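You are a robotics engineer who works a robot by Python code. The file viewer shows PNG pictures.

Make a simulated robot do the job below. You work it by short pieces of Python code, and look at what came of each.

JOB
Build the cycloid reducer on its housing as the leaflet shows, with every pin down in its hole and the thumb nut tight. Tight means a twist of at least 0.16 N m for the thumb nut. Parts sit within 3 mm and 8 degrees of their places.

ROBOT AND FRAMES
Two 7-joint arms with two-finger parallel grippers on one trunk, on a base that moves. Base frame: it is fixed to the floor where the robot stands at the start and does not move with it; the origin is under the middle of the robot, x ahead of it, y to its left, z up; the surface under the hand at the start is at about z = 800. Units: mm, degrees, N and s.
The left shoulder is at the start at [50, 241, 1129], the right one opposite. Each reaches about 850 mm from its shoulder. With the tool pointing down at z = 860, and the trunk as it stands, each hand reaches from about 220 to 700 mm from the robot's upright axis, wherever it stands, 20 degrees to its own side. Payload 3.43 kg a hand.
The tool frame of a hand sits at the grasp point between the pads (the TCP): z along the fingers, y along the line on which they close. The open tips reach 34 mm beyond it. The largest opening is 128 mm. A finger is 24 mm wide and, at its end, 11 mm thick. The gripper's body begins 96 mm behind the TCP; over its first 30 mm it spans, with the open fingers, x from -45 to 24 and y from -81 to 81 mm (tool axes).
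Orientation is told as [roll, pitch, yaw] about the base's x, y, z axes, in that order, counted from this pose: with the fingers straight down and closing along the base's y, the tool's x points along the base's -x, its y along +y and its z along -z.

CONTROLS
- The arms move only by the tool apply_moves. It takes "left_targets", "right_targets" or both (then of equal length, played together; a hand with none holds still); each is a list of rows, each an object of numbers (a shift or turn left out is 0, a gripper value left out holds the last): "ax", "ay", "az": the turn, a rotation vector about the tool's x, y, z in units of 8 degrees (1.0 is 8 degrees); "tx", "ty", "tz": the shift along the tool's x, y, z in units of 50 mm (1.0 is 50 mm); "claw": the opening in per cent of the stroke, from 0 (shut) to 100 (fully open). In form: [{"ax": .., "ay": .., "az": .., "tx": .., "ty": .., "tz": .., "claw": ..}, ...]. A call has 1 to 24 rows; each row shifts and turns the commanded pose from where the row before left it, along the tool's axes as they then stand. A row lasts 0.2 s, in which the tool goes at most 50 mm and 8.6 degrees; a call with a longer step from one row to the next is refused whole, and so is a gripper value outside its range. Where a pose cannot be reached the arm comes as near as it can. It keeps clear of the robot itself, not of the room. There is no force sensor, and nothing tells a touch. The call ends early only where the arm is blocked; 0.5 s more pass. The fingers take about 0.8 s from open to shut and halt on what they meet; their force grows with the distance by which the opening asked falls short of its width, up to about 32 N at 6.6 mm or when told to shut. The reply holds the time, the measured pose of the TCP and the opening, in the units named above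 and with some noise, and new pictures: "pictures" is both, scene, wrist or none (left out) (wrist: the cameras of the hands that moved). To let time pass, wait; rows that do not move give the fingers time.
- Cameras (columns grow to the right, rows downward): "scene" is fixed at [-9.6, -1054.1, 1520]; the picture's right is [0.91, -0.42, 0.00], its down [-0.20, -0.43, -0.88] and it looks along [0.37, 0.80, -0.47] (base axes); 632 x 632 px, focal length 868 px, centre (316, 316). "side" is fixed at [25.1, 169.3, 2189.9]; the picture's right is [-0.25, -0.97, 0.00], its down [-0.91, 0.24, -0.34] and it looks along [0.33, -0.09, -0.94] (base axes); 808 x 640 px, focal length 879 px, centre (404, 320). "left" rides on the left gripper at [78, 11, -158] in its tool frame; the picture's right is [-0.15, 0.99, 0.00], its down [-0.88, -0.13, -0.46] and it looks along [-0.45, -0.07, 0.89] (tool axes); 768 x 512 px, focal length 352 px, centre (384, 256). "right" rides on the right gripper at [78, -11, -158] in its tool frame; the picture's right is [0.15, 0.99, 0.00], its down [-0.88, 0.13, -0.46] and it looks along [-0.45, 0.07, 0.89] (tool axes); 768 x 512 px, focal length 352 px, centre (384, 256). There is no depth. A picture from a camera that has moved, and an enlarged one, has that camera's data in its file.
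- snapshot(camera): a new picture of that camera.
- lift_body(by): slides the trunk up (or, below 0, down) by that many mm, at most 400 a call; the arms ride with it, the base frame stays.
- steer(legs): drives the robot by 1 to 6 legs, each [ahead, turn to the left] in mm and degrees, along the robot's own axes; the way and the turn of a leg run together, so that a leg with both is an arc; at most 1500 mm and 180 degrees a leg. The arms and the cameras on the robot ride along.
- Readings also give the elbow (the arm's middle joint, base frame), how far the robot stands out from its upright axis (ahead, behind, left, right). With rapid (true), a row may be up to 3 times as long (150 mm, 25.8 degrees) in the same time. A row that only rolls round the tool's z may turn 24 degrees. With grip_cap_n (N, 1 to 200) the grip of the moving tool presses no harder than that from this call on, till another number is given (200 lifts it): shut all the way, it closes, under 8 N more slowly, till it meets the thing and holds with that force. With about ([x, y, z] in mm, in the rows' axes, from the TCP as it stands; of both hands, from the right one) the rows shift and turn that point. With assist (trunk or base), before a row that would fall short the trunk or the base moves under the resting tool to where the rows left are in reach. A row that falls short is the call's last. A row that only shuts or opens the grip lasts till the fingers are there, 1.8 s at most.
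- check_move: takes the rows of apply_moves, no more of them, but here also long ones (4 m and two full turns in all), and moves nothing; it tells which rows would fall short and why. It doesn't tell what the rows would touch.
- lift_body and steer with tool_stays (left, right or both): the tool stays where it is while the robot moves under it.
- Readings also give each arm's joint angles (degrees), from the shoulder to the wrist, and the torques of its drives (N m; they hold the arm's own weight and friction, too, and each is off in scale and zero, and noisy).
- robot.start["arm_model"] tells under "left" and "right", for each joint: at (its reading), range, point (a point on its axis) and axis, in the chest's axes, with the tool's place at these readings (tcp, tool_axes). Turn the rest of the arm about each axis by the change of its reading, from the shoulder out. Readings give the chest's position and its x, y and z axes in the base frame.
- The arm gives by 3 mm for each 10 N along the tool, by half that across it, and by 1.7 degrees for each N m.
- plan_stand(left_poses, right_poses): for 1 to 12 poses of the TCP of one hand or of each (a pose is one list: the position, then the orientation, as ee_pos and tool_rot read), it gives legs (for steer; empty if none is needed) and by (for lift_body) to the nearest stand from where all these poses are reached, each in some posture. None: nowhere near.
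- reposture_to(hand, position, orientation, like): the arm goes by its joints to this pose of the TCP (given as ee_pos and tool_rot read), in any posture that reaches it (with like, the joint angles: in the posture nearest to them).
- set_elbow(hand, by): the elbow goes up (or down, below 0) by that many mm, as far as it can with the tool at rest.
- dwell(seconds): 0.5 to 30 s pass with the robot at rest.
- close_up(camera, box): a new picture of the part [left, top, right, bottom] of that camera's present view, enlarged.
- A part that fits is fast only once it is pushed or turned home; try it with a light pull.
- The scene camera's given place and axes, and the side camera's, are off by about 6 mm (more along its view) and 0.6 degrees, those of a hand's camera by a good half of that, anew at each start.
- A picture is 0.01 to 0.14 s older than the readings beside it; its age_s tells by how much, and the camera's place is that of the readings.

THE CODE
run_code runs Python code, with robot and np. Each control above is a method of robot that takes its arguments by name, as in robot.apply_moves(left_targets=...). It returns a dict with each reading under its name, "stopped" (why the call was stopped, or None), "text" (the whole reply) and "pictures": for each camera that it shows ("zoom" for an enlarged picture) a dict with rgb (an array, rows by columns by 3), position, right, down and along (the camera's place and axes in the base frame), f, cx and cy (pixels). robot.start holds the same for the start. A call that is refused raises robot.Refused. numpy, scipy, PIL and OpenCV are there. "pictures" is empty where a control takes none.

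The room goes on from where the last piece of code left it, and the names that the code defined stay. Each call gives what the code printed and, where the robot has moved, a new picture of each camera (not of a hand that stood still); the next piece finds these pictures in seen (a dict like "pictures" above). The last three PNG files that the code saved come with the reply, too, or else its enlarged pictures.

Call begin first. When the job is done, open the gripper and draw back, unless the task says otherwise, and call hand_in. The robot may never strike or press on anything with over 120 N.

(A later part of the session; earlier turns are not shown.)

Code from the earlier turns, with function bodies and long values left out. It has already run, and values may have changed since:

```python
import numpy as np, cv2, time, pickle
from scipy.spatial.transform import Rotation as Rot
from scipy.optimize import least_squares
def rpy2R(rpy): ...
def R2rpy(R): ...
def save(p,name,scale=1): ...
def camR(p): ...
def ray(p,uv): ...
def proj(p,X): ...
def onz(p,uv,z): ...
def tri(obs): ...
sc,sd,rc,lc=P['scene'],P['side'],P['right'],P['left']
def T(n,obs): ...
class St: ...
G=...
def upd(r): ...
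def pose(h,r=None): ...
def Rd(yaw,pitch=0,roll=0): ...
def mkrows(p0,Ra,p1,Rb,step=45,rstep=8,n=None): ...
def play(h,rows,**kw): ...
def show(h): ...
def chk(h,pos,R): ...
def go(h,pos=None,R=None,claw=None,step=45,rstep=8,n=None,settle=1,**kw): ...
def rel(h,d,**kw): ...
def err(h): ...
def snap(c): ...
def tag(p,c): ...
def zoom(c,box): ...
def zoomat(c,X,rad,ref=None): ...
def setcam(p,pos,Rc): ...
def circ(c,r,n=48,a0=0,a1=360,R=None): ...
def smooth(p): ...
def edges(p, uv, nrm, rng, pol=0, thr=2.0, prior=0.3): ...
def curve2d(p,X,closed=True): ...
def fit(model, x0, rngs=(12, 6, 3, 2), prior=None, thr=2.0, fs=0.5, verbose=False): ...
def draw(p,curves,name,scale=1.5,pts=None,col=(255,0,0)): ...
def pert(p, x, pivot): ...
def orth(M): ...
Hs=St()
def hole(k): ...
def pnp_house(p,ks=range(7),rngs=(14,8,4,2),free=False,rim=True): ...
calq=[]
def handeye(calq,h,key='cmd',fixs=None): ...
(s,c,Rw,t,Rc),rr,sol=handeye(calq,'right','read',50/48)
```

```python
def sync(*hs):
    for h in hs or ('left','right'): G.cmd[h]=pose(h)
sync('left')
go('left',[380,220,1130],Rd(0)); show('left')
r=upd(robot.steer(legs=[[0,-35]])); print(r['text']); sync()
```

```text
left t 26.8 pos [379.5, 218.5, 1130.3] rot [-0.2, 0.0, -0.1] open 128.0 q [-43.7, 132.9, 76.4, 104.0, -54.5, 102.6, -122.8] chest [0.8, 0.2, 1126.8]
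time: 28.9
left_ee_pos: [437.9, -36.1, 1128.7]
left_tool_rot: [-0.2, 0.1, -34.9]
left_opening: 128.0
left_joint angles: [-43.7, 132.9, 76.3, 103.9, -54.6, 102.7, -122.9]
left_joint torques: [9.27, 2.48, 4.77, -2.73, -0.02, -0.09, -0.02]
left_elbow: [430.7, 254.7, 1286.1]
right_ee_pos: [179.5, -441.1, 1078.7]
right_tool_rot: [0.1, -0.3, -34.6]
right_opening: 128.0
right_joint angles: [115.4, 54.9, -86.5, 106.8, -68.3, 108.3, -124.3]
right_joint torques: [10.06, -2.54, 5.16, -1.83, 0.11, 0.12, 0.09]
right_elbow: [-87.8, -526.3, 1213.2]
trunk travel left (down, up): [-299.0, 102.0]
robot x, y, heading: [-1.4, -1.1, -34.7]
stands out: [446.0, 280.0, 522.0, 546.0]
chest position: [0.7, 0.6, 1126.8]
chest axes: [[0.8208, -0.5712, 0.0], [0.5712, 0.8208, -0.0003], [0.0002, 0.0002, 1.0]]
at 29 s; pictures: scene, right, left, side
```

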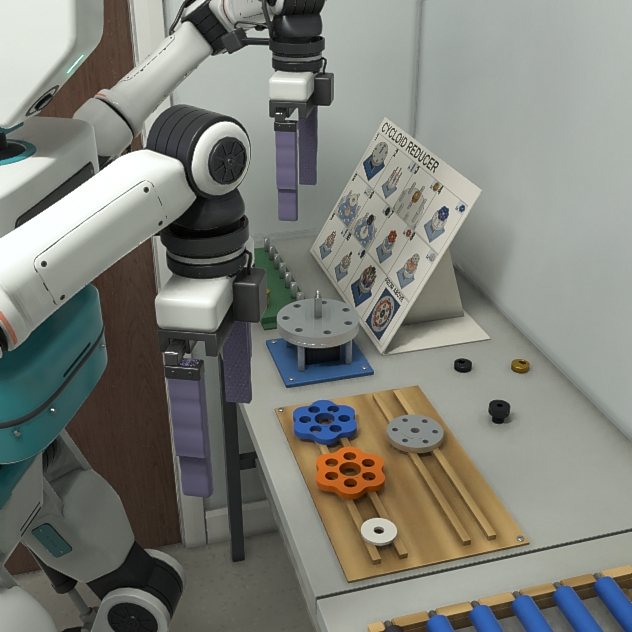

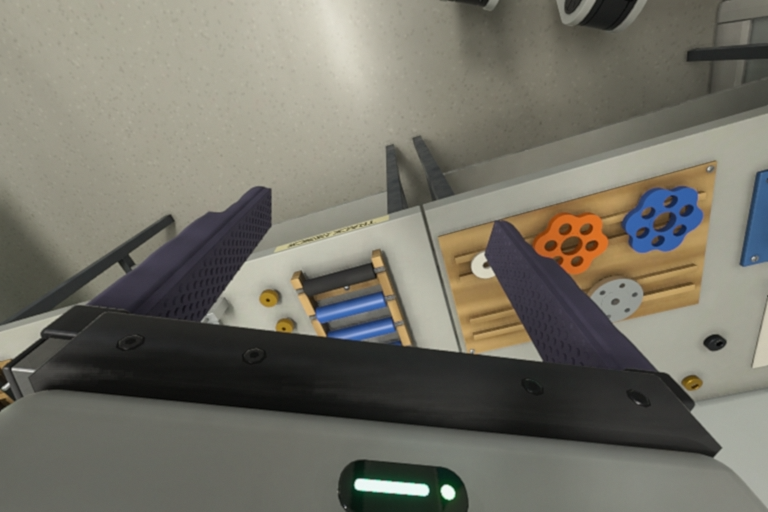

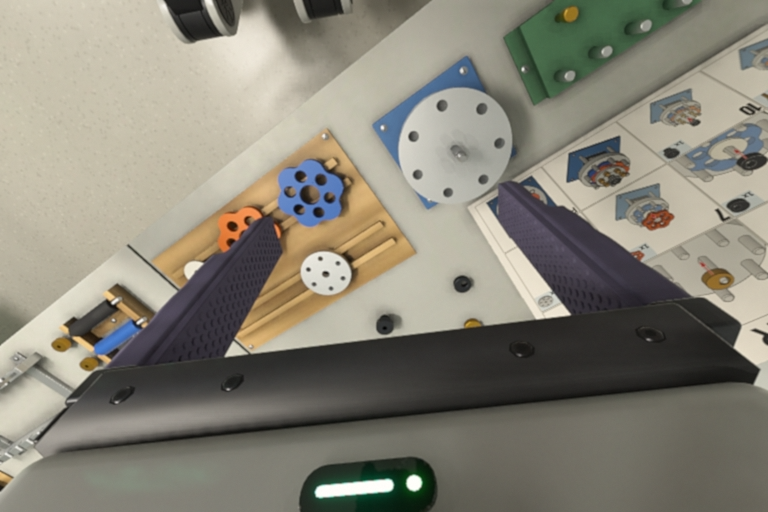

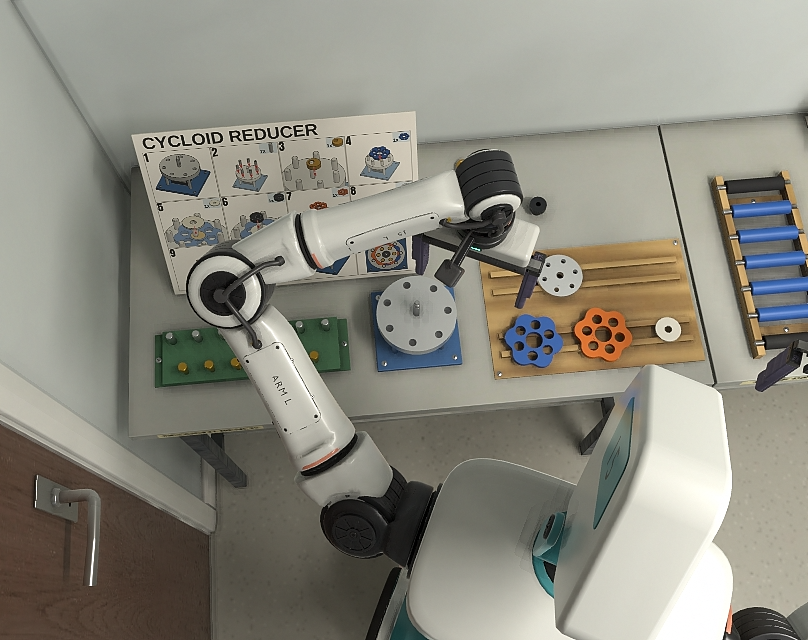

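```python
lib5 = r'''
AM=robot.start['arm_model']
def fk(h,q,S=None):
    S=S or G.S; m=AM[h]
    Rr=np.eye(3); tt=np.zeros(3); pts=[]; axs=[]
    for i in range(7):
        P_=np.array(m['point'][i]); a=np.array(m['axis'][i]); a=a/np.linalg.norm(a)
        pts.append(Rr@P_+tt); axs.append(Rr@a)
        Ri=Rot.from_rotvec(a*np.radians(q[i]-m['at'][i])).as_matrix()
        tt=tt+Rr@(P_-Ri@P_); Rr=Rr@Ri
    C=np.array(S['chest axes']).T; c=np.array(S['chest position'])
    return C@(Rr@np.array(m['tcp'])+tt)+c, C@Rr@np.array(m['tool_axes']).T, np.array(pts)@C.T+c, np.array(axs)@C.T
def ik(h,pos,R,q0,w=0.02,S=None):
    rg=np.array(AM[h]['range'])
    def res(q):
        p,Rq,_,_=fk(h,q,S); return np.r_[p-pos,5*np.degrees(Rot.from_matrix(Rq@R.T).as_rotvec()),w*(q-q0)]
    s=least_squares(res,np.clip(q0,rg[:,0]+1,rg[:,1]-1),bounds=(rg[:,0]+.5,rg[:,1]-.5)); return s.x,np.linalg.norm(s.fun[:6])
'''
open('lib5.py','w').write(lib5); exec(lib5)
q0=np.array(G.S['left_joint angles']); print(fk('left',q0)[0],pose('left')[0])
qt,e=ik('left',*pose('left'),np.array([136.3,47.1,-103.7,103.9,-54.6,102.7,-122.9])); print(qt,e)
for a in np.linspace(0,1,9):
    p,R,pts,_=fk('left',q0+(qt-q0)*a); print(round(a,2),p,R2rpy(R),'elbow',pts[3],'wrist',pts[5])
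```

```text
[ 438.25  -36.19 1128.29] [ 437.9  -36.1 1128.7]
[ 136.34   47.05 -103.67  103.89  -54.55  102.78 -122.93] 1.2595262010407349e-05
0.0 [ 438.25  -36.19 1128.29] [ -0.25   0.08 -34.82] elbow [ 432.23  254.72 1286.23] wrist [ 439.12  -35.57 1364.28]
0.12 [ 486.85   50.45 1153.07] [ -2.47  -4.07 -17.53] elbow [ 386.59  335.16 1289.  ] wrist [ 473.96   65.12 1388.26]
0.25 [ 505.69  119.47 1148.53] [-11.29  -2.7   -5.22] elbow [ 353.9   395.58 1249.98] wrist [ 499.03  166.42 1379.72]
0.38 [ 509.06  142.49 1120.85] [-21.59   2.74  -1.45] elbow [ 347.95  423.2  1190.07] wrist [ 521.75  229.01 1340.05]
0.5 [ 504.03  114.99 1094.64] [-30.05   7.77  -6.59] elbow [ 370.49  414.76 1137.36] wrist [ 545.04  229.18 1297.06]
0.62 [ 487.94   57.56 1087.12] [-33.65   9.27 -17.15] elbow [ 410.15  377.84 1116.64] wrist [ 556.74  173.15 1281.03]
0.75 [ 461.54    0.33 1095.53] [-29.56   7.6  -28.01] elbow [ 446.71  327.85 1140.09] wrist [ 540.2    90.33 1299.01]
0.88 [ 438.8   -34.28 1108.96] [-17.48   4.6  -34.84] elbow [ 458.91  282.26 1203.04] wrist [ 494.1    13.57 1333.34]
1.0 [ 437.9  -36.1 1128.7] [ -0.2   0.1 -34.9] elbow [ 432.1   254.56 1286.53] wrist [ 438.7  -35.7 1364.7]
at 29 s; pictures: none, as the robot has not moved
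```

```python
r=upd(robot.reposture_to(hand='left',position=G.S['left_ee_pos'],orientation=G.S['left_tool_rot'],like=[float(v) for v in qt])); print(r['text']); sync()
```

```text
Traceback (most recent call last):
  File "code16", line 1, in <module>
    r=upd(robot.reposture_to(hand='left',position=G.S['left_ee_pos'],orientation=G.S['left_tool_rot'],like=[float(v) for v in qt])); print(r['text']); sync()
          ~~~~~~~~~~~~~~~~~~^^^^^^^^^^^^^^^^^^^^^^^^^^^^^^^^^^^^^^^^^^^^^^^^^^^^^^^^^^^^^^^^^^^^^^^^^^^^^^^^^^^^^^^^^^^^^^^^^^^^^^
Refused: it found no way there; nothing moved
at 29 s; pictures: scene, side
```

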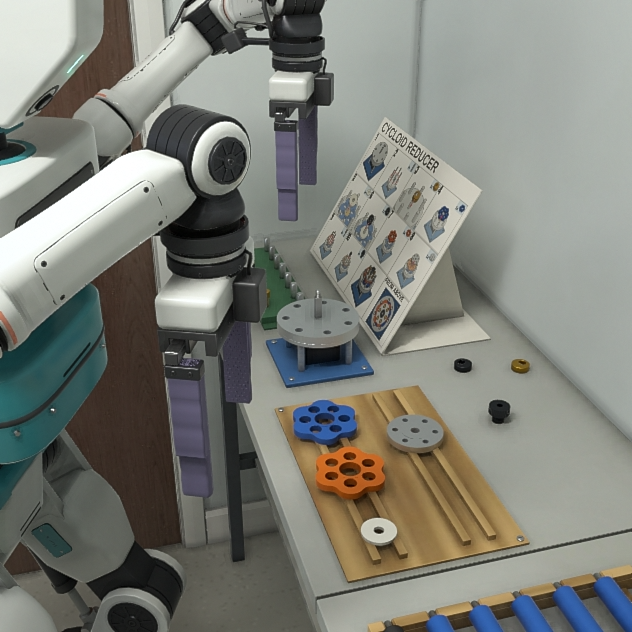

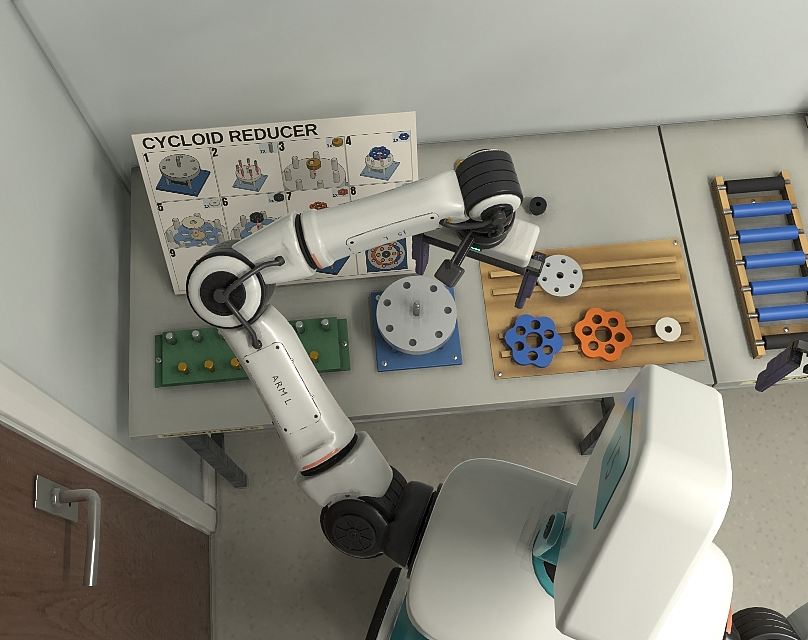

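```python
def pathdev(h,q0,qt):
    ps=[fk(h,q0+(qt-q0)*a) for a in np.linspace(0,1,21)]
    A,B=ps[0][0],ps[-1][0]; d=B-A; L=max(d@d,1e-6)
    dev=max(np.linalg.norm(p[0]-A-np.clip((p[0]-A)@d/L,0,1)*d) for p in ps)
    return round(dev),round(min(A[2],B[2])-min(p[0][2] for p in ps)),'elbow ymax',round(max(p[2][3][1] for p in ps)),'zmin',round(min(p[2][3][2] for p in ps)),'xmax',round(max(p[0][0] for p in ps))
cands=[]
for pos in [(480,60,1100),(480,120,1100),(450,160,1100),(480,120,1060)]:
  for q1 in (115,130):
    qq,e=ik('left',np.array(pos,float),Rd(-20),np.array([q1,60,-90,103.9,-60,102.7,-122.9])); print(pos,qq,round(e,2),pathdev('left',q0,qq)); cands.append((pos,qq))
```

```text
(480, 60, 1100) [ 123.1    66.08  -88.84  110.09  -65.05  114.14 -115.61] 0.0 (121, 28, 'elbow ymax', 430, 'zmin', 1132, 'xmax', 505)
(480, 60, 1100) [ 128.81   65.99  -95.76  110.09  -63.89  111.98 -116.73] 0.0 (119, 29, 'elbow ymax', 432, 'zmin', 1133, 'xmax', 505)
(480, 120, 1100) [ 145.69   75.08 -111.12  113.13  -63.36  114.5  -123.89] 0.02 (83, 27, 'elbow ymax', 442, 'zmin', 1138, 'xmax', 499)
(480, 120, 1100) [ 145.7    75.08 -111.12  113.13  -63.36  114.5  -123.89] 0.01 (83, 27, 'elbow ymax', 442, 'zmin', 1138, 'xmax', 499)
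(450, 160, 1100) [ 169.5    78.48 -133.01  119.06  -60.13  114.5  -123.67] 16.55 (78, 24, 'elbow ymax', 450, 'zmin', 1131, 'xmax', 492)
(450, 160, 1100) [ 169.5    78.48 -133.01  119.06  -60.13  114.5  -123.67] 16.55 (78, 24, 'elbow ymax', 450, 'zmin', 1131, 'xmax', 492)
(480, 120, 1060) [ 120.12   79.59  -88.39  118.01  -69.21  114.5  -122.11] 0.0 (98, 8, 'elbow ymax', 439, 'zmin', 1137, 'xmax', 500)
(480, 120, 1060) [ 126.72   79.55  -95.63  118.01  -68.71  113.35 -122.59] 0.0 (99, 9, 'elbow ymax', 441, 'zmin', 1137, 'xmax', 501)
at 29 s; pictures: none, as the robot has not moved
```

```python
pos,qq=cands[1]
r=upd(robot.reposture_to(hand='left',position=list(map(float,pos)),orientation=[0,0,-20],like=[float(v) for v in qq])); print(r['text']); sync()
```

```text
time: 35.3
left_ee_pos: [479.3, 59.1, 1099.7]
left_tool_rot: [0.1, 0.0, -19.9]
left_opening: 128.0
left_joint angles: [132.6, 65.9, -100.5, 110.2, -63.2, 110.5, -117.5]
left_joint torques: [7.41, -4.45, 5.01, -1.78, -0.1, 0.0, 0.0]
left_elbow: [424.1, 331.6, 1222.8]
right_ee_pos: [179.0, -441.5, 1078.6]
right_tool_rot: [0.1, -0.2, -34.7]
right_opening: 128.0
right_joint angles: [115.1, 54.9, -86.1, 106.8, -68.4, 108.5, -124.2]
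right_joint torques: [10.31, -1.5, 5.17, -1.52, 0.11, 0.09, -0.01]
right_elbow: [-91.5, -526.3, 1210.9]
trunk travel left (down, up): [-299.0, 102.0]
robot x, y, heading: [-1.4, -1.1, -34.8]
stands out: [446.0, 280.0, 581.0, 547.0]
chest position: [0.5, 0.3, 1126.9]
chest axes: [[0.8205, -0.5716, 0.0], [0.5716, 0.8205, 0.0001], [0.0, -0.0001, 1.0]]
at 35 s; pictures: scene, left, side
```

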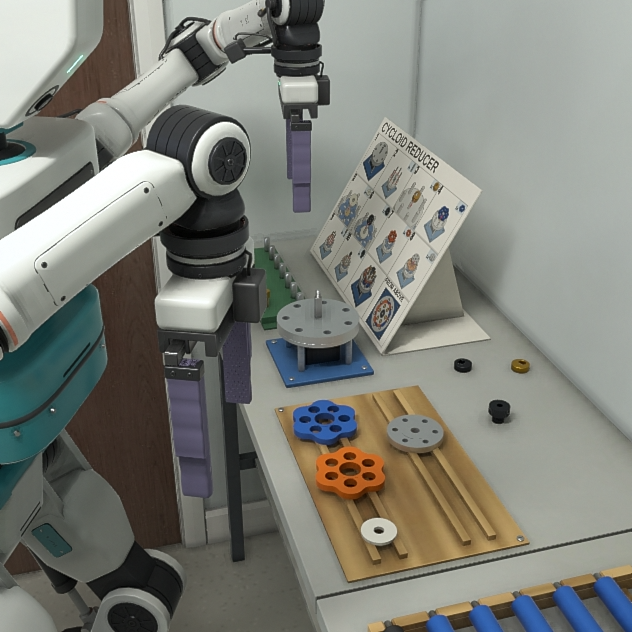

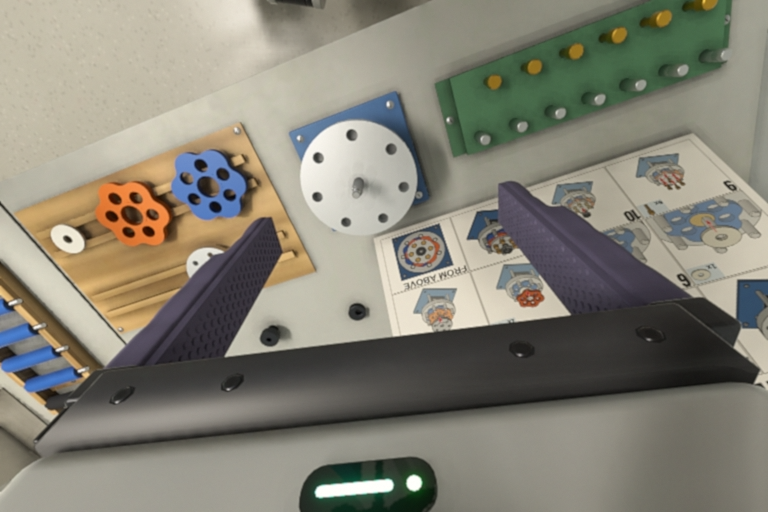

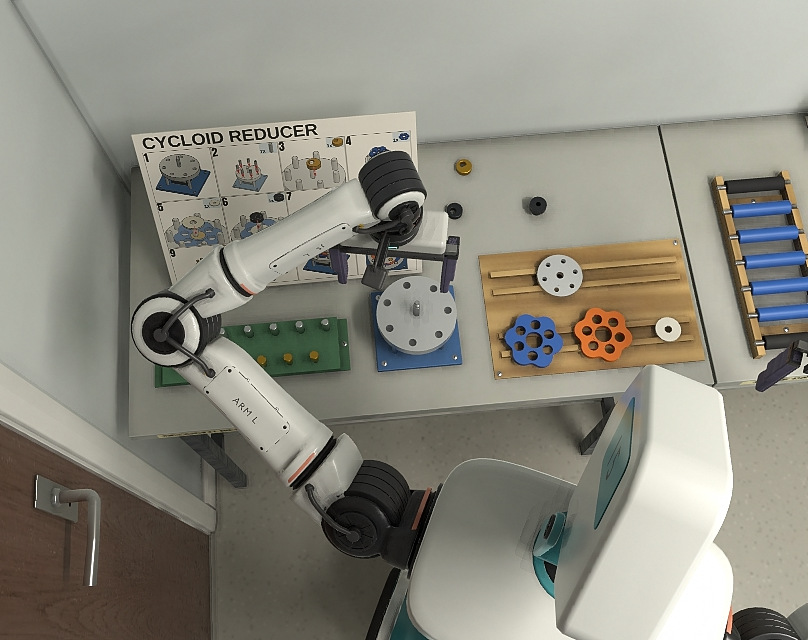

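```python
go('left',[450,-150,1080],Rd(-35)); show('left'); print(G.S['left_elbow'],G.S['stands out'])
r=upd(robot.steer(legs=[[0,35]])); sync(); print(r['text'])
go('right',[300,-380,1080],Rd(0)); show('right')
go('left',[494,20,1060],Rd(0)); show('left'); print(G.S['left_elbow'])
calL=[]
for pos,rpy in [([494,20,1000],[0,0,0]),([494,20,1080],[0,0,0]),([455,50,1010],[0,0,0]),([505,-10,1010],[0,0,0]),([494,20,1000],[0,0,-30]),([494,20,1000],[0,0,-60]),([494,20,1000],[0,0,30]),([494,20,1000],[0,0,50]),([455,20,1010],[0,-12,0]),([494,35,1010],[-12,0,0]),([494,20,1000],[0,0,0])]:
    go('left',pos,rpy2R(rpy),settle=2)
    z=zoomat('left',Hs.c,72); calL.append(z)
    print(pos,rpy,*err('left'),G.S['left_joint angles'],G.S['left_elbow'])
calLq=[]
for z in calL:
    q,x,info=pnp_house(z,rngs=(20,14,8,4,2)); calLq.append(q)
    print(x,info['n'],round(info['inl'],2),round(info['med'],2))
for key in ['cmd','read']:
    (s,c,Rw,t,Rc),rr,sol=handeye(calLq,'left',key,None)
    print(key,'Rh',50*s,'c',c,'Rw',np.degrees(Rot.from_matrix(Rw).as_rotvec()),'t',t,'rms',rr.std(0)); print(rr)
    (s,c,Rw,t,Rc),rr,sol=handeye(calLq,'left',key,1.0)
    print(key,'Rh',50*s,'c',c,'Rw',np.degrees(Rot.from_matrix(Rw).as_rotvec()),'t',t,'rms',rr.std(0))
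```

```text
left t 37.0 pos [449.1, -148.6, 1079.9] rot [0.0, 0.1, -35.0] open 128.0 q [122.8, 30.2, -100.8, 90.2, -61.7, 96.2, -121.4] chest [-0.9, -0.4, 1126.9]
[450.0, 149.7, 1274.4] [501.0, 280.0, 447.0, 547.0]
time: 39.1
left_ee_pos: [452.8, 136.4, 1079.6]
left_tool_rot: [0.0, 0.1, 0.0]
left_opening: 128.0
left_joint angles: [122.8, 30.3, -100.8, 90.3, -61.8, 96.2, -121.4]
left_joint torques: [11.79, -0.81, 5.17, -2.7, -0.04, 0.11, -0.01]
left_elbow: [285.3, 381.4, 1275.2]
right_ee_pos: [400.5, -258.5, 1079.1]
right_tool_rot: [0.0, -0.2, 0.4]
right_opening: 128.0
right_joint angles: [115.2, 54.8, -86.0, 106.6, -68.3, 108.7, -124.2]
right_joint torques: [10.8, -1.59, 5.13, -1.43, 0.1, -0.01, -0.02]
right_elbow: [225.9, -482.7, 1211.2]
trunk travel left (down, up): [-298.0, 103.0]
robot x, y, heading: [-0.6, 2.8, 0.2]
stands out: [501.0, 280.0, 447.0, 547.0]
chest position: [-1.0, -0.7, 1126.9]
chest axes: [[1.0, 0.0024, 0.0], [-0.0024, 1.0, 0.0002], [0.0, -0.0002, 1.0]]
right t 40.7 pos [301.1, -380.2, 1079.7] rot [0.1, 0.0, -0.1] open 128.0 q [152.4, 81.6, -117.3, 119.4, -64.2, 115.4, -138.2] chest [-0.7, -0.4, 1126.8]
left t 41.9 pos [494.9, 20.0, 1061.4] rot [0.1, 0.2, 0.0] open 128.0 q [117.2, 8.2, -100.5, 68.8, -62.6, 94.3, -121.1] chest [1.0, 0.4, 1126.7]
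[324.8, 267.0, 1265.0]
[494, 20, 1000] [0, 0, 0] [ 0.7 -1.5  1.2] [0. 0. 0.] [112.2, 9.9, -102.7, 74.7, -66.5, 87.9, -118.3] [336.6, 274.9, 1239.5]
[494, 20, 1080] [0, 0, 0] [0.3 0.2 1.2] [0.  0.1 0. ] [118.8, 7.4, -99.5, 66.4, -61.6, 96.6, -122.0] [323.8, 264.3, 1273.0]
[455, 50, 1010] [0, 0, 0] [ 0.3 -1.9  0.6] [-0.1  0.   0. ] [116.3, 17.9, -103.0, 88.7, -64.9, 86.5, -113.0] [321.3, 320.0, 1258.0]
[505, -10, 1010] [0, 0, 0] [-2.7  0.3  1. ] [0.  0.1 0. ] [112.1, 3.2, -102.2, 65.7, -65.3, 89.8, -120.2] [339.5, 241.9, 1238.3]
[494, 20, 1000] [0, 0, -30] [-0.3  0.5 -0.2] [-0.19 -0.12 -0.3 ] [110.9, 10.5, -100.5, 75.2, -68.5, 89.0, -147.8] [338.7, 279.0, 1234.0]
!! off left [-0.4  0.3  0.3] [-0.21 -0.24  1.8 ] None
time: 48.3
left_ee_pos: [493.6, 20.3, 1000.3]
left_tool_rot: [0.1, -0.3, -58.2]
left_opening: 128.0
left_joint angles: [95.9, 10.0, -77.4, 74.9, -87.9, 104.4, -172.5]
left_joint torques: [14.51, -0.07, 5.21, 0.06, 0.01, -0.06, 0.04]
left_elbow: [355.9, 275.0, 1158.3]
right_ee_pos: [300.4, -380.0, 1079.3]
right_tool_rot: [0.1, 0.0, -0.1]
right_opening: 128.0
right_joint angles: [152.5, 81.3, -117.1
Traceback (most recent call last):
  File "code19", line 7, in <module>
    go('left',pos,rpy2R(rpy),settle=2)
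    ~~^^^^^^^^^^^^^^^^^^^^^^^^^^^^^^^^
RuntimeError: move fell short
at 48 s; pictures: scene, right, left, side, 096_zoom.png, 099_zoom.png, 102_zoom.png
```

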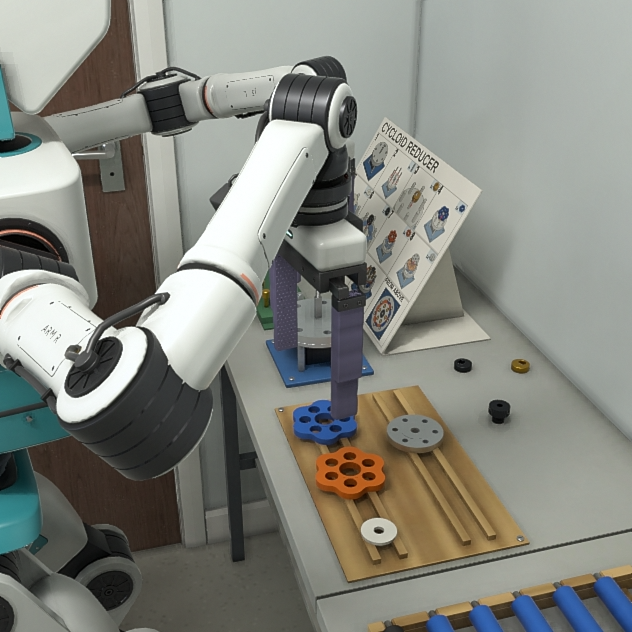

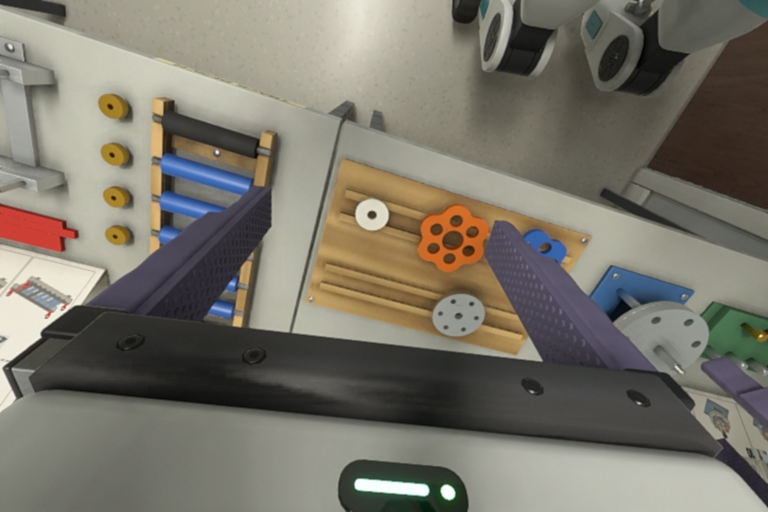

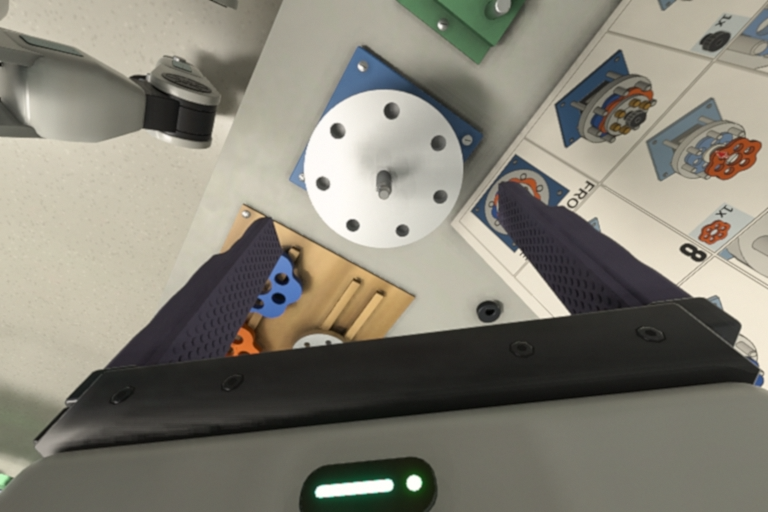

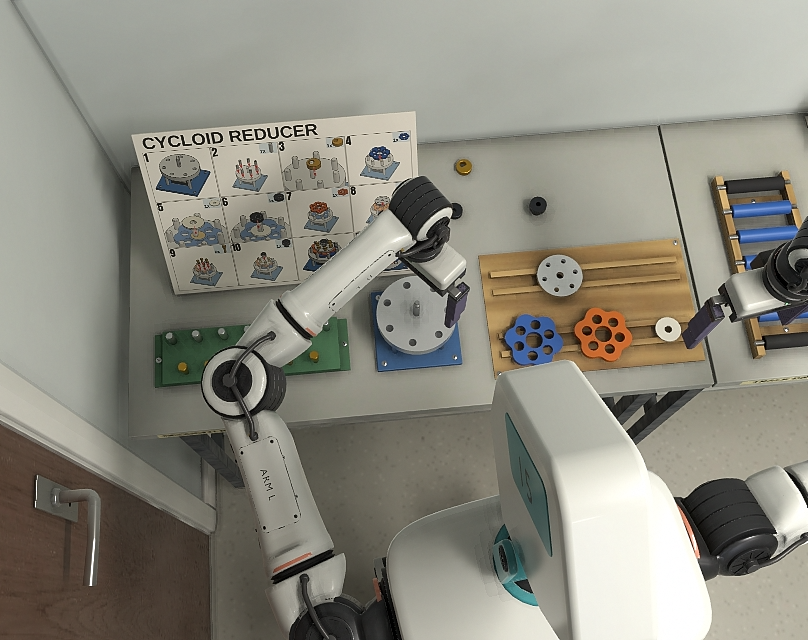

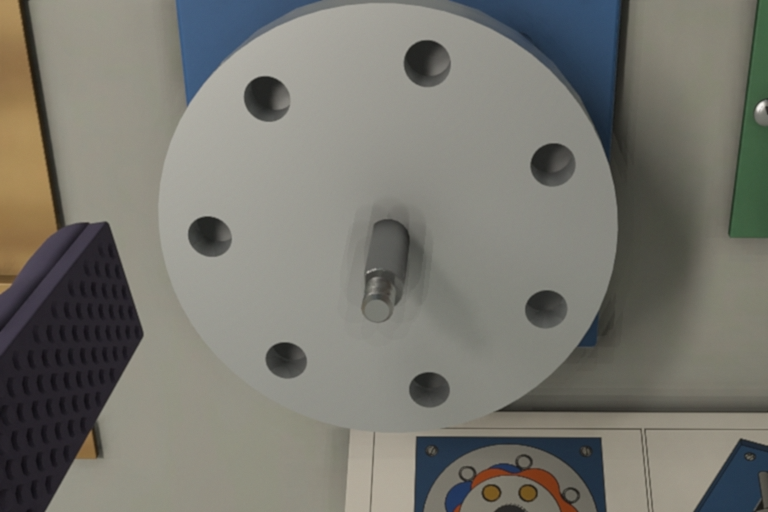

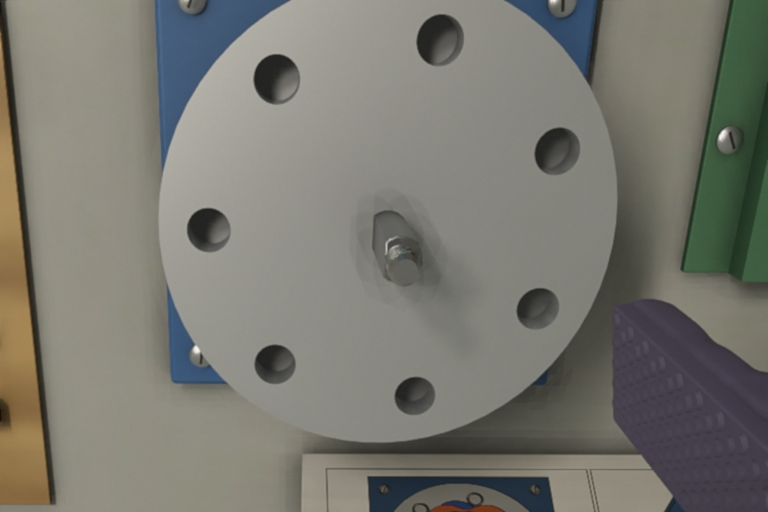

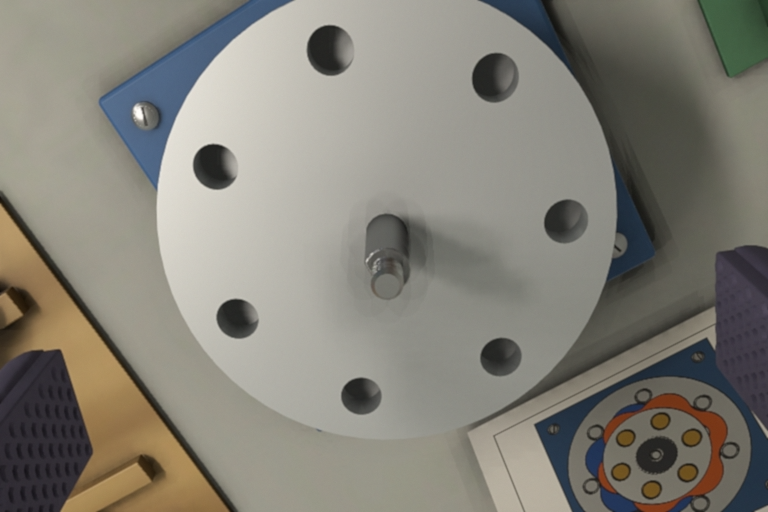

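```python
G.cmd['left']=(np.array([494,20,1000.]),Rd(-60))
go('left',[494,20,1000],Rd(0),settle=2); print(err('left'))
r=upd(robot.set_elbow(hand='left',by=70)); show('left'); print(G.S['left_elbow'],err('left'))
for pos,rpy in [([494,20,1000],[0,0,30]),([494,20,1000],[0,0,60]),([494,20,1000],[0,0,90]),([455,20,1010],[0,-12,0]),([494,35,1010],[-12,0,0]),([494,20,1000],[0,0,0])]:
    go('left',pos,rpy2R(rpy),settle=2)
    z=zoomat('left',Hs.c,76); calL.append(z)
    print(pos,rpy,*err('left'),G.S['left_joint angles'],G.S['left_elbow'])
lib6=r'''
def blobs(p,X,rad_mm,dark=True):
    pass
def coarse(p,curves,search=50):
    # best image shift of dark-inside circles
    im=smooth(p).mean(0); H,W=im.shape
    ins=[];outs=[]
    for X in curves:
        uv,n=curve2d(p,X); ins.append(uv-3*n); outs.append(uv+3*n)
    ins=np.concatenate(ins);outs=np.concatenate(outs)
    best=(-1e9,0,0)
    for dy in range(-search,search+1,2):
        dx=np.arange(-search,search+1,2)[:,None]
        a=im[np.clip(ins[:,1]+dy,0,H-1).astype(int)[None,:],np.clip(ins[:,0][None,:]+dx,0,W-1).astype(int)]
        b=im[np.clip(outs[:,1]+dy,0,H-1).astype(int)[None,:],np.clip(outs[:,0][None,:]+dx,0,W-1).astype(int)]
        s=np.clip(b-a,-25,25).mean(1); k=s.argmax()
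        if s[k]>best[0]: best=(s[k],dx[k,0],dy)
    return best
def shiftcam(p,dx,dy,X):
    d=(X-p['position'])@p['along']; smooth(p)
    return setcam(p,p['position']-(dx*p['right']+dy*p['down'])*d/p['f'],camR(p))
'''
exec(lib6)
calLq=[]
for z in calL:
    s,dx,dy=coarse(z,[circ(hole(k),Hs.rh,20) for k in range(7)],60)
    q,x,info=pnp_house(shiftcam(z,dx,dy,Hs.c)); calLq.append(q)
    print(dx,dy,x,info['n'],round(info['inl'],2),round(info['med'],2))
for key in ['cmd','read']:
    (s,c,Rw,t,Rc),rr,sol=handeye(calLq,'left',key,None)
    print(key,'Rh',50*s,'c',c,'Rw',np.degrees(Rot.from_matrix(Rw).as_rotvec()),'t',t,'rms',rr.std(0)); print(rr)
    (s,c,Rw,t,Rc),rr,sol=handeye(calLq,'left',key,1.0)
    print(key,'Rh',50*s,'c',c,'Rw',np.degrees(Rot.from_matrix(Rw).as_rotvec()),'t',t,'rms',rr.std(0))
save(calL[-1],'z0.png',1)
```

```text
!! off left [ 0.1  0.1 -0.7] [-0.3 -0.1  1.9] None
time: 50.4
left_ee_pos: [494.1, 20.1, 999.3]
left_tool_rot: [-0.3, -0.1, 1.9]
left_opening: 128.0
left_joint angles: [98.3, 10.4, -81.2, 74.8, -84.7, 101.8, -112.6]
left_joint torques: [13.76, 0.19, 5.75, -0.02, -0.04, -0.01, -0.02]
left_elbow: [354.6, 278.9, 1171.5]
right_ee_pos: [300.7, -379.9, 1079.0]
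right_tool_rot: [0.1, 0.0, -0.1]
right_opening: 128.0
right_joint angles: [152.5, 81.3, -117.1
Traceback (most recent call last):
  File "code20", line 2, in <module>
    go('left',[494,20,1000],Rd(0),settle=2); print(err('left'))
    ~~^^^^^^^^^^^^^^^^^^^^^^^^^^^^^^^^^^^^^
RuntimeError: move fell short
at 50 s; pictures: scene, left, side
```

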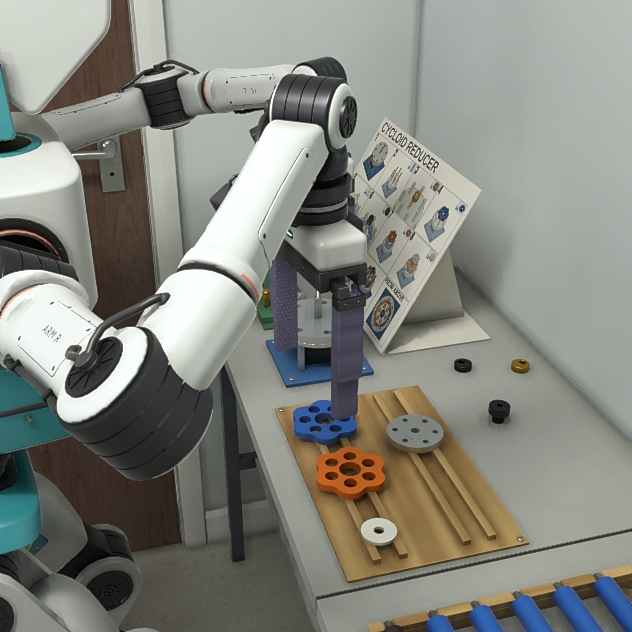

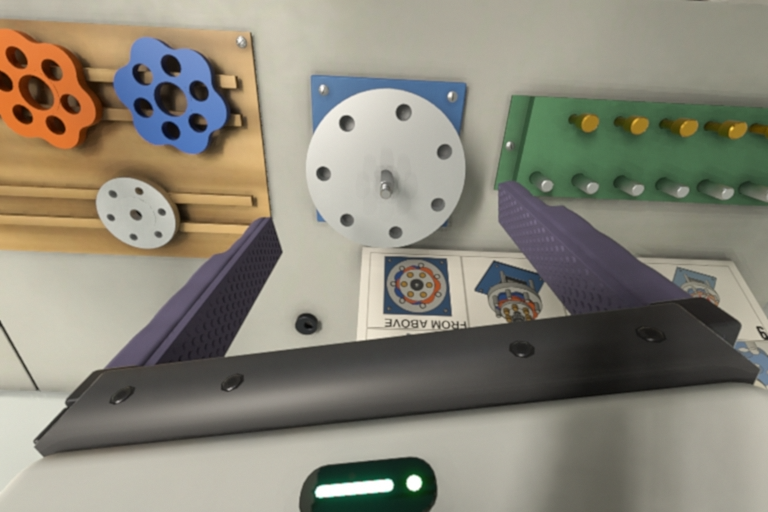

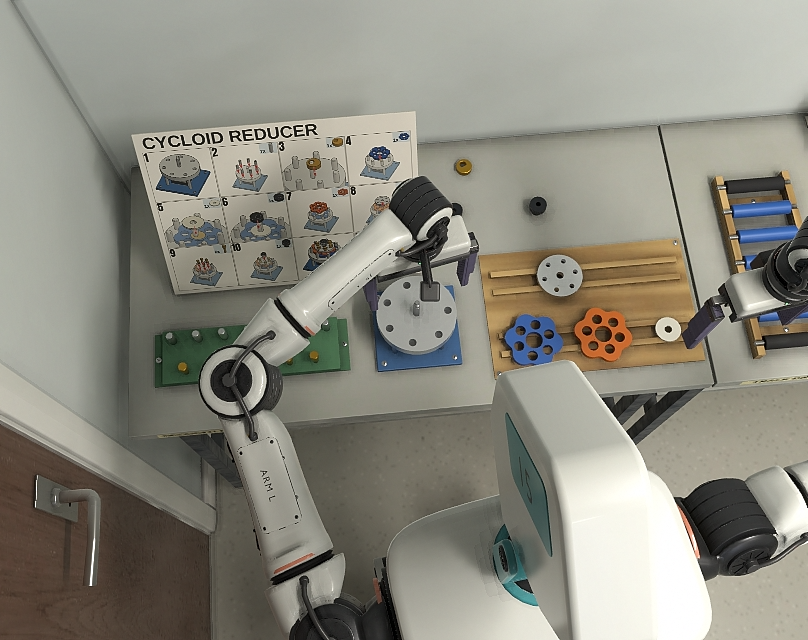

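```python
r=upd(robot.set_elbow(hand='left',by=70)); show('left'); print(G.S['left_elbow'],err('left'))
sync('left'); calL0=calL; calL=[]
for pos,rpy in [([494,20,1000],[0,0,0]),([494,20,1000],[0,0,30]),([494,20,1000],[0,0,60]),([494,20,1000],[0,0,90]),([455,20,1010],[0,-12,0]),([494,35,1010],[-12,0,0]),([494,20,1080],[0,0,0]),([494,20,1000],[0,0,-30]),([494,20,1000],[0,0,0])]:
    go('left',pos,rpy2R(rpy),settle=2)
    z=zoomat('left',Hs.c,76); calL.append(z)
    print(pos,rpy,*err('left'),G.S['left_joint angles'],G.S['left_elbow'])
lib6=r'''
def coarse(p,curves,search=50):
    # best image shift of dark-inside circles
    im=smooth(p).mean(0); H,W=im.shape
    ins=[];outs=[]
    for X in curves:
        uv,n=curve2d(p,X); ins.append(uv-3*n); outs.append(uv+3*n)
    ins=np.concatenate(ins);outs=np.concatenate(outs)
    best=(-1e9,0,0)
    for dy in range(-search,search+1,2):
        dx=np.arange(-search,search+1,2)[:,None]
        a=im[np.clip(ins[:,1]+dy,0,H-1).astype(int)[None,:],np.clip(ins[:,0][None,:]+dx,0,W-1).astype(int)]
        b=im[np.clip(outs[:,1]+dy,0,H-1).astype(int)[None,:],np.clip(outs[:,0][None,:]+dx,0,W-1).astype(int)]
        s=np.clip(b-a,-25,25).mean(1); k=s.argmax()
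        if s[k]>best[0]: best=(s[k],dx[k,0],dy)
    return best
def shiftcam(p,dx,dy,X):
    d=(X-p['position'])@p['along']; smooth(p)
    return setcam(p,p['position']-(dx*p['right']+dy*p['down'])*d/p['f'],camR(p))
'''
open('lib6.py','w').write(lib6);exec(lib6)
allq=[]
for z in calL0+calL:
    s,dx,dy=coarse(z,[circ(hole(k),Hs.rh,20) for k in range(7)],60)
    q,x,info=pnp_house(shiftcam(z,dx,dy,Hs.c)); allq.append(q)
    print(dx,dy,x,info['n'],round(info['inl'],2),round(info['med'],2))
for key,calLq in [('cmd',allq[5:]),('read',allq)]:
    (s,c,Rw,t,Rc),rr,sol=handeye(calLq,'left',key,None)
    print(key,'Rh',50*s,'c',c,'Rw',np.degrees(Rot.from_matrix(Rw).as_rotvec()),'t',t,'rms',rr.std(0)); print(rr)
    (s,c,Rw,t,Rc),rr,sol=handeye(calLq,'left',key,1.0)
    print(key,'Rh',50*s,'c',c,'Rw',np.degrees(Rot.from_matrix(Rw).as_rotvec()),'t',t,'rms',rr.std(0))
save(calL[-1],'z0.png',1)
```

```text
left t 51.5 pos [493.3, 20.0, 1000.4] rot [-0.1, -0.2, 1.8] open 128.0 q [112.6, 10.0, -103.0, 75.0, -66.2, 87.5, -116.3] chest [1.4, 0.1, 1126.5]
[334.3, 274.3, 1237.8] (array([-0.7,  0. ,  0.4]), array([-0.1, -0.2,  1.8]))
[494, 20, 1000] [0, 0, 0] [-0.2  0.2  0.8] [-0.1  0.2  0. ] [112.3, 9.8, -102.7, 74.4, -66.4, 88.0, -118.5] [339.0, 274.4, 1239.9]
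[494, 20, 1000] [0, 0, 30] [ 0.9  1.1 -0.8] [-0.05  0.09  0.2 ] [114.8, 9.2, -106.5, 74.5, -62.9, 85.6, -89.3] [332.8, 272.3, 1249.4]
[494, 20, 1000] [0, 0, 60] [ 1.3  0.8 -0.5] [-0.12  0.19  0.1 ] [116.5, 8.6, -109.2, 74.4, -60.5, 84.0, -60.3] [331.5, 268.8, 1258.3]
[494, 20, 1000] [0, 0, 90] [ 1.4  0.8 -0.5] [-0.1  0.1  0.2] [119.1, 7.6, -113.4, 74.4, -56.6, 81.4, -31.9] [327.4, 265.3, 1271.2]
[455, 20, 1010] [0, -12, 0] [-0.3  1.9 -0.1] [ 0.1  -0.2   0.02] [119.9, 15.1, -104.3, 96.9, -73.9, 79.0, -102.0] [315.2, 302.4, 1276.7]
[494, 35, 1010] [-12, 0, 0] [2.  0.3 0.8] [-0.2  0.2  0.1] [110.8, 20.8, -99.5, 82.0, -64.2, 80.5, -120.8] [325.4, 334.1, 1228.4]
[494, 20, 1080] [0, 0, 0] [1.5 0.2 0.1] [-0.2  0.1  0.2] [118.8, 7.8, -100.0, 66.9, -61.3, 96.0, -121.9] [322.9, 262.9, 1275.0]
[494, 20, 1000] [0, 0, -30] [ 1.1  1.  -0.7] [-0.11  0.41  0.2 ] [111.1, 10.0, -101.2, 74.2, -67.7, 89.1, -148.0] [336.4, 278.2, 1229.7]
[494, 20, 1000] [0, 0, 0] [ 1.2  0.5 -0.5] [-0.3  0.1  0.1] [112.5, 9.8, -103.3, 74.4, -65.9, 87.5, -118.6] [336.1, 276.8, 1238.7]
6 -22 [ 0.11 -0.08 -0.07  0.15 -0.22 -0.6 ] 280 1.0 0.05
6 -22 [-0.2   0.22 -1.11  0.17 -0.14 -0.52] 280 1.0 0.05
6 -20 [ 0.43 -0.2  -2.3   0.17 -0.28 -0.63] 280 1.0 0.05
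2 -24 [ 0.16 -0.18 -1.07  0.17  0.04 -0.52] 280 1.0 0.06
2 -22 [ 0.19 -0.36 -1.34  0.09 -0.22 -0.75] 280 1.0 0.06
6 -20 [ 0.19  0.04 -2.18  0.23 -0.05 -0.55] 280 1.0 0.06
8 -20 [-0.11 -0.01 -1.02  0.27 -0.06 -0.53] 280 1.0 0.05
8 -12 [ 0.03  0.04 -0.11  0.16 -0.01 -0.7 ] 280 1.0 0.05
10 -12 [ 0.03  0.   -1.45  0.18  0.1  -0.57] 280 1.0 0.05
4 -20 [ 0.27 -0.   -0.72  0.27 -0.19 -0.59] 280 1.0 0.05
12 -24 [-0.01  0.06 -1.    0.06 -0.18 -0.58] 280 1.0 0.08
6 -24 [-0.11  0.24 -0.85  0.11 -0.2  -0.62] 280 1.0 0.06
4 -28 [ 0.14 -0.07 -1.58  0.01 -0.23 -0.74] 280 1.0 0.07
8 -18 [ 0.25  0.03 -0.72  0.1  -0.18 -0.55] 280 1.0 0.07
cmd Rh 50.00198002198164 c [492.44  20.39 877.76] Rw [ 0.08 -0.12 -0.06] t [  74.04   10.34 -159.66] rms [0.33 0.3  0.35 0.06 0.18 0.07]
[[-0.25 -0.45  0.55  0.05  0.08 -0.09]
 [-0.1   0.28 -0.05  0.04  0.06  0.17]
 [-0.17 -0.    0.05  0.01  0.03 -0.08]
 [ 0.1   0.08  0.19 -0.03  0.01  0.03]
 [-0.42 -0.11 -0.27  0.12 -0.47 -0.04]
 [ 0.53 -0.42  0.55 -0.07  0.1  -0.03]
 [-0.38  0.5  -0.2  -0.05 -0.04  0.05]
 [ 0.31  0.26 -0.54  0.03  0.22 -0.02]
 [ 0.39 -0.13 -0.28 -0.06  0.05  0.01]]
cmd Rh 50.0 c [492.44  20.39 877.76] Rw [ 0.08 -0.12 -0.06] t [  74.04   10.34 -159.65] rms [0.33 0.3  0.35 0.06 0.18 0.07]
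read Rh 49.91682150931548 c [492.98  21.17 875.45] Rw [ 0.02  0.03 -0.25] t [  73.84   11.11 -156.97] rms [0.5  0.78 0.46 0.08 0.1  0.06]
[[-0.42  1.58  0.14 -0.09  0.01 -0.05]
 [-0.08 -0.6  -0.19 -0.12 -0.03 -0.08]
 [-0.15  1.33 -0.22 -0.04 -0.19 -0.02]
 [ 1.2  -0.89 -0.93  0.04  0.22 -0.07]
 [-0.09  0.11  0.67 -0.06 -0.03 -0.01]
 [ 0.81 -0.24 -0.33  0.05  0.01  0.06]
 [ 0.09 -0.34  0.66  0.    0.09  0.12]
 [-0.2  -0.15  0.46  0.06 -0.06 -0.03]
 [ 0.03  0.18  0.6   0.02  0.01 -0.02]
 [ 0.3  -1.47 -0.23 -0.15 -0.14  0.07]
 [-0.54  0.19 -0.33  0.03  0.1   0.01]
 [-0.83  0.79 -0.52  0.05  0.    0.  ]
 [-0.16 -0.27  0.08  0.05 -0.03 -0.07]
 [ 0.05 -0.22  0.14  0.14  0.09  0.05]]
read Rh 50.0 c [492.98  21.17 875.44] Rw [ 0.02  0.03 -0.25] t [  73.96   11.12 -157.45] rms [0.5  0.79 0.44 0.08 0.1  0.06]
at 64 s; pictures: scene, side, z0.png
```

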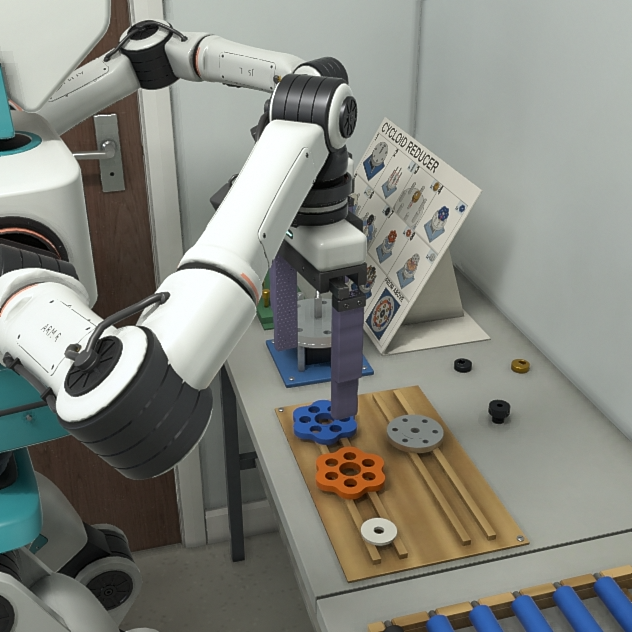

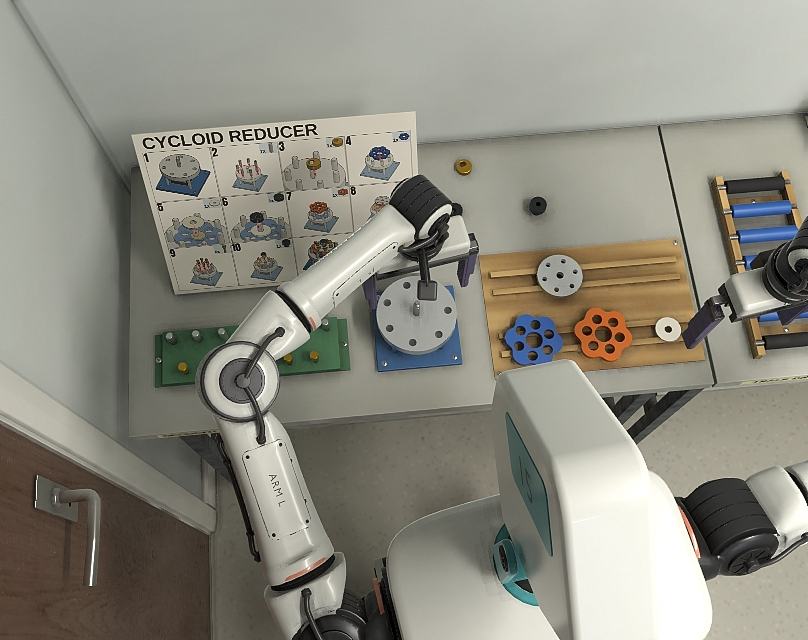

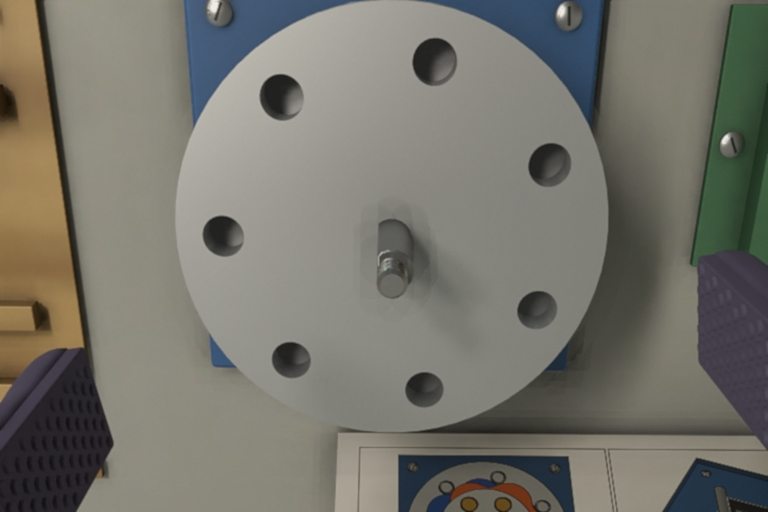

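```python
(s,c,Rw,t,Rc),rr,sol=handeye(allq[5:],'left','cmd',1.0)
G.HE['left']=(t,Rc); print(t,c)
(s2,c2,Rw2,t2,Rc2),rr,sol=handeye(allq,'left','read',1.0)
print(np.degrees(Rot.from_matrix(Rc2@Rc.T).as_rotvec()))
G.HE['left']=(np.array([74.0,10.6,-158.6]),Rc2)
def toolcam(p):
    t,Rc=G.HE[p['cam']]; smooth(p); return setcam(p,t,Rc)
ims=[]
for h in ['left','right']:
    row=[]
    for sgn in (-1,1):
        ref=toolcam(snap(h)); 
        z=toolcam(zoomat(h,[0,sgn*64,30],20,ref))
        cs=[np.array([[12,sgn*64,34],[-12,sgn*64,34],[0,sgn*64,34],[12,sgn*75,34],[12,sgn*64,24],[12,sgn*64,14],[-12,sgn*64,24],[-12,sgn*64,14]])]
        row.append(draw(z,cs,None,1)); G.tmp=z
    ims.append(np.hstack(row))
save(np.vstack(ims),'z0.png')
```

```text
[  74.04   10.34 -159.65] [492.44  20.39 877.76]
[-0.05  0.01  0.33]
at 64 s; pictures: z0.png
```

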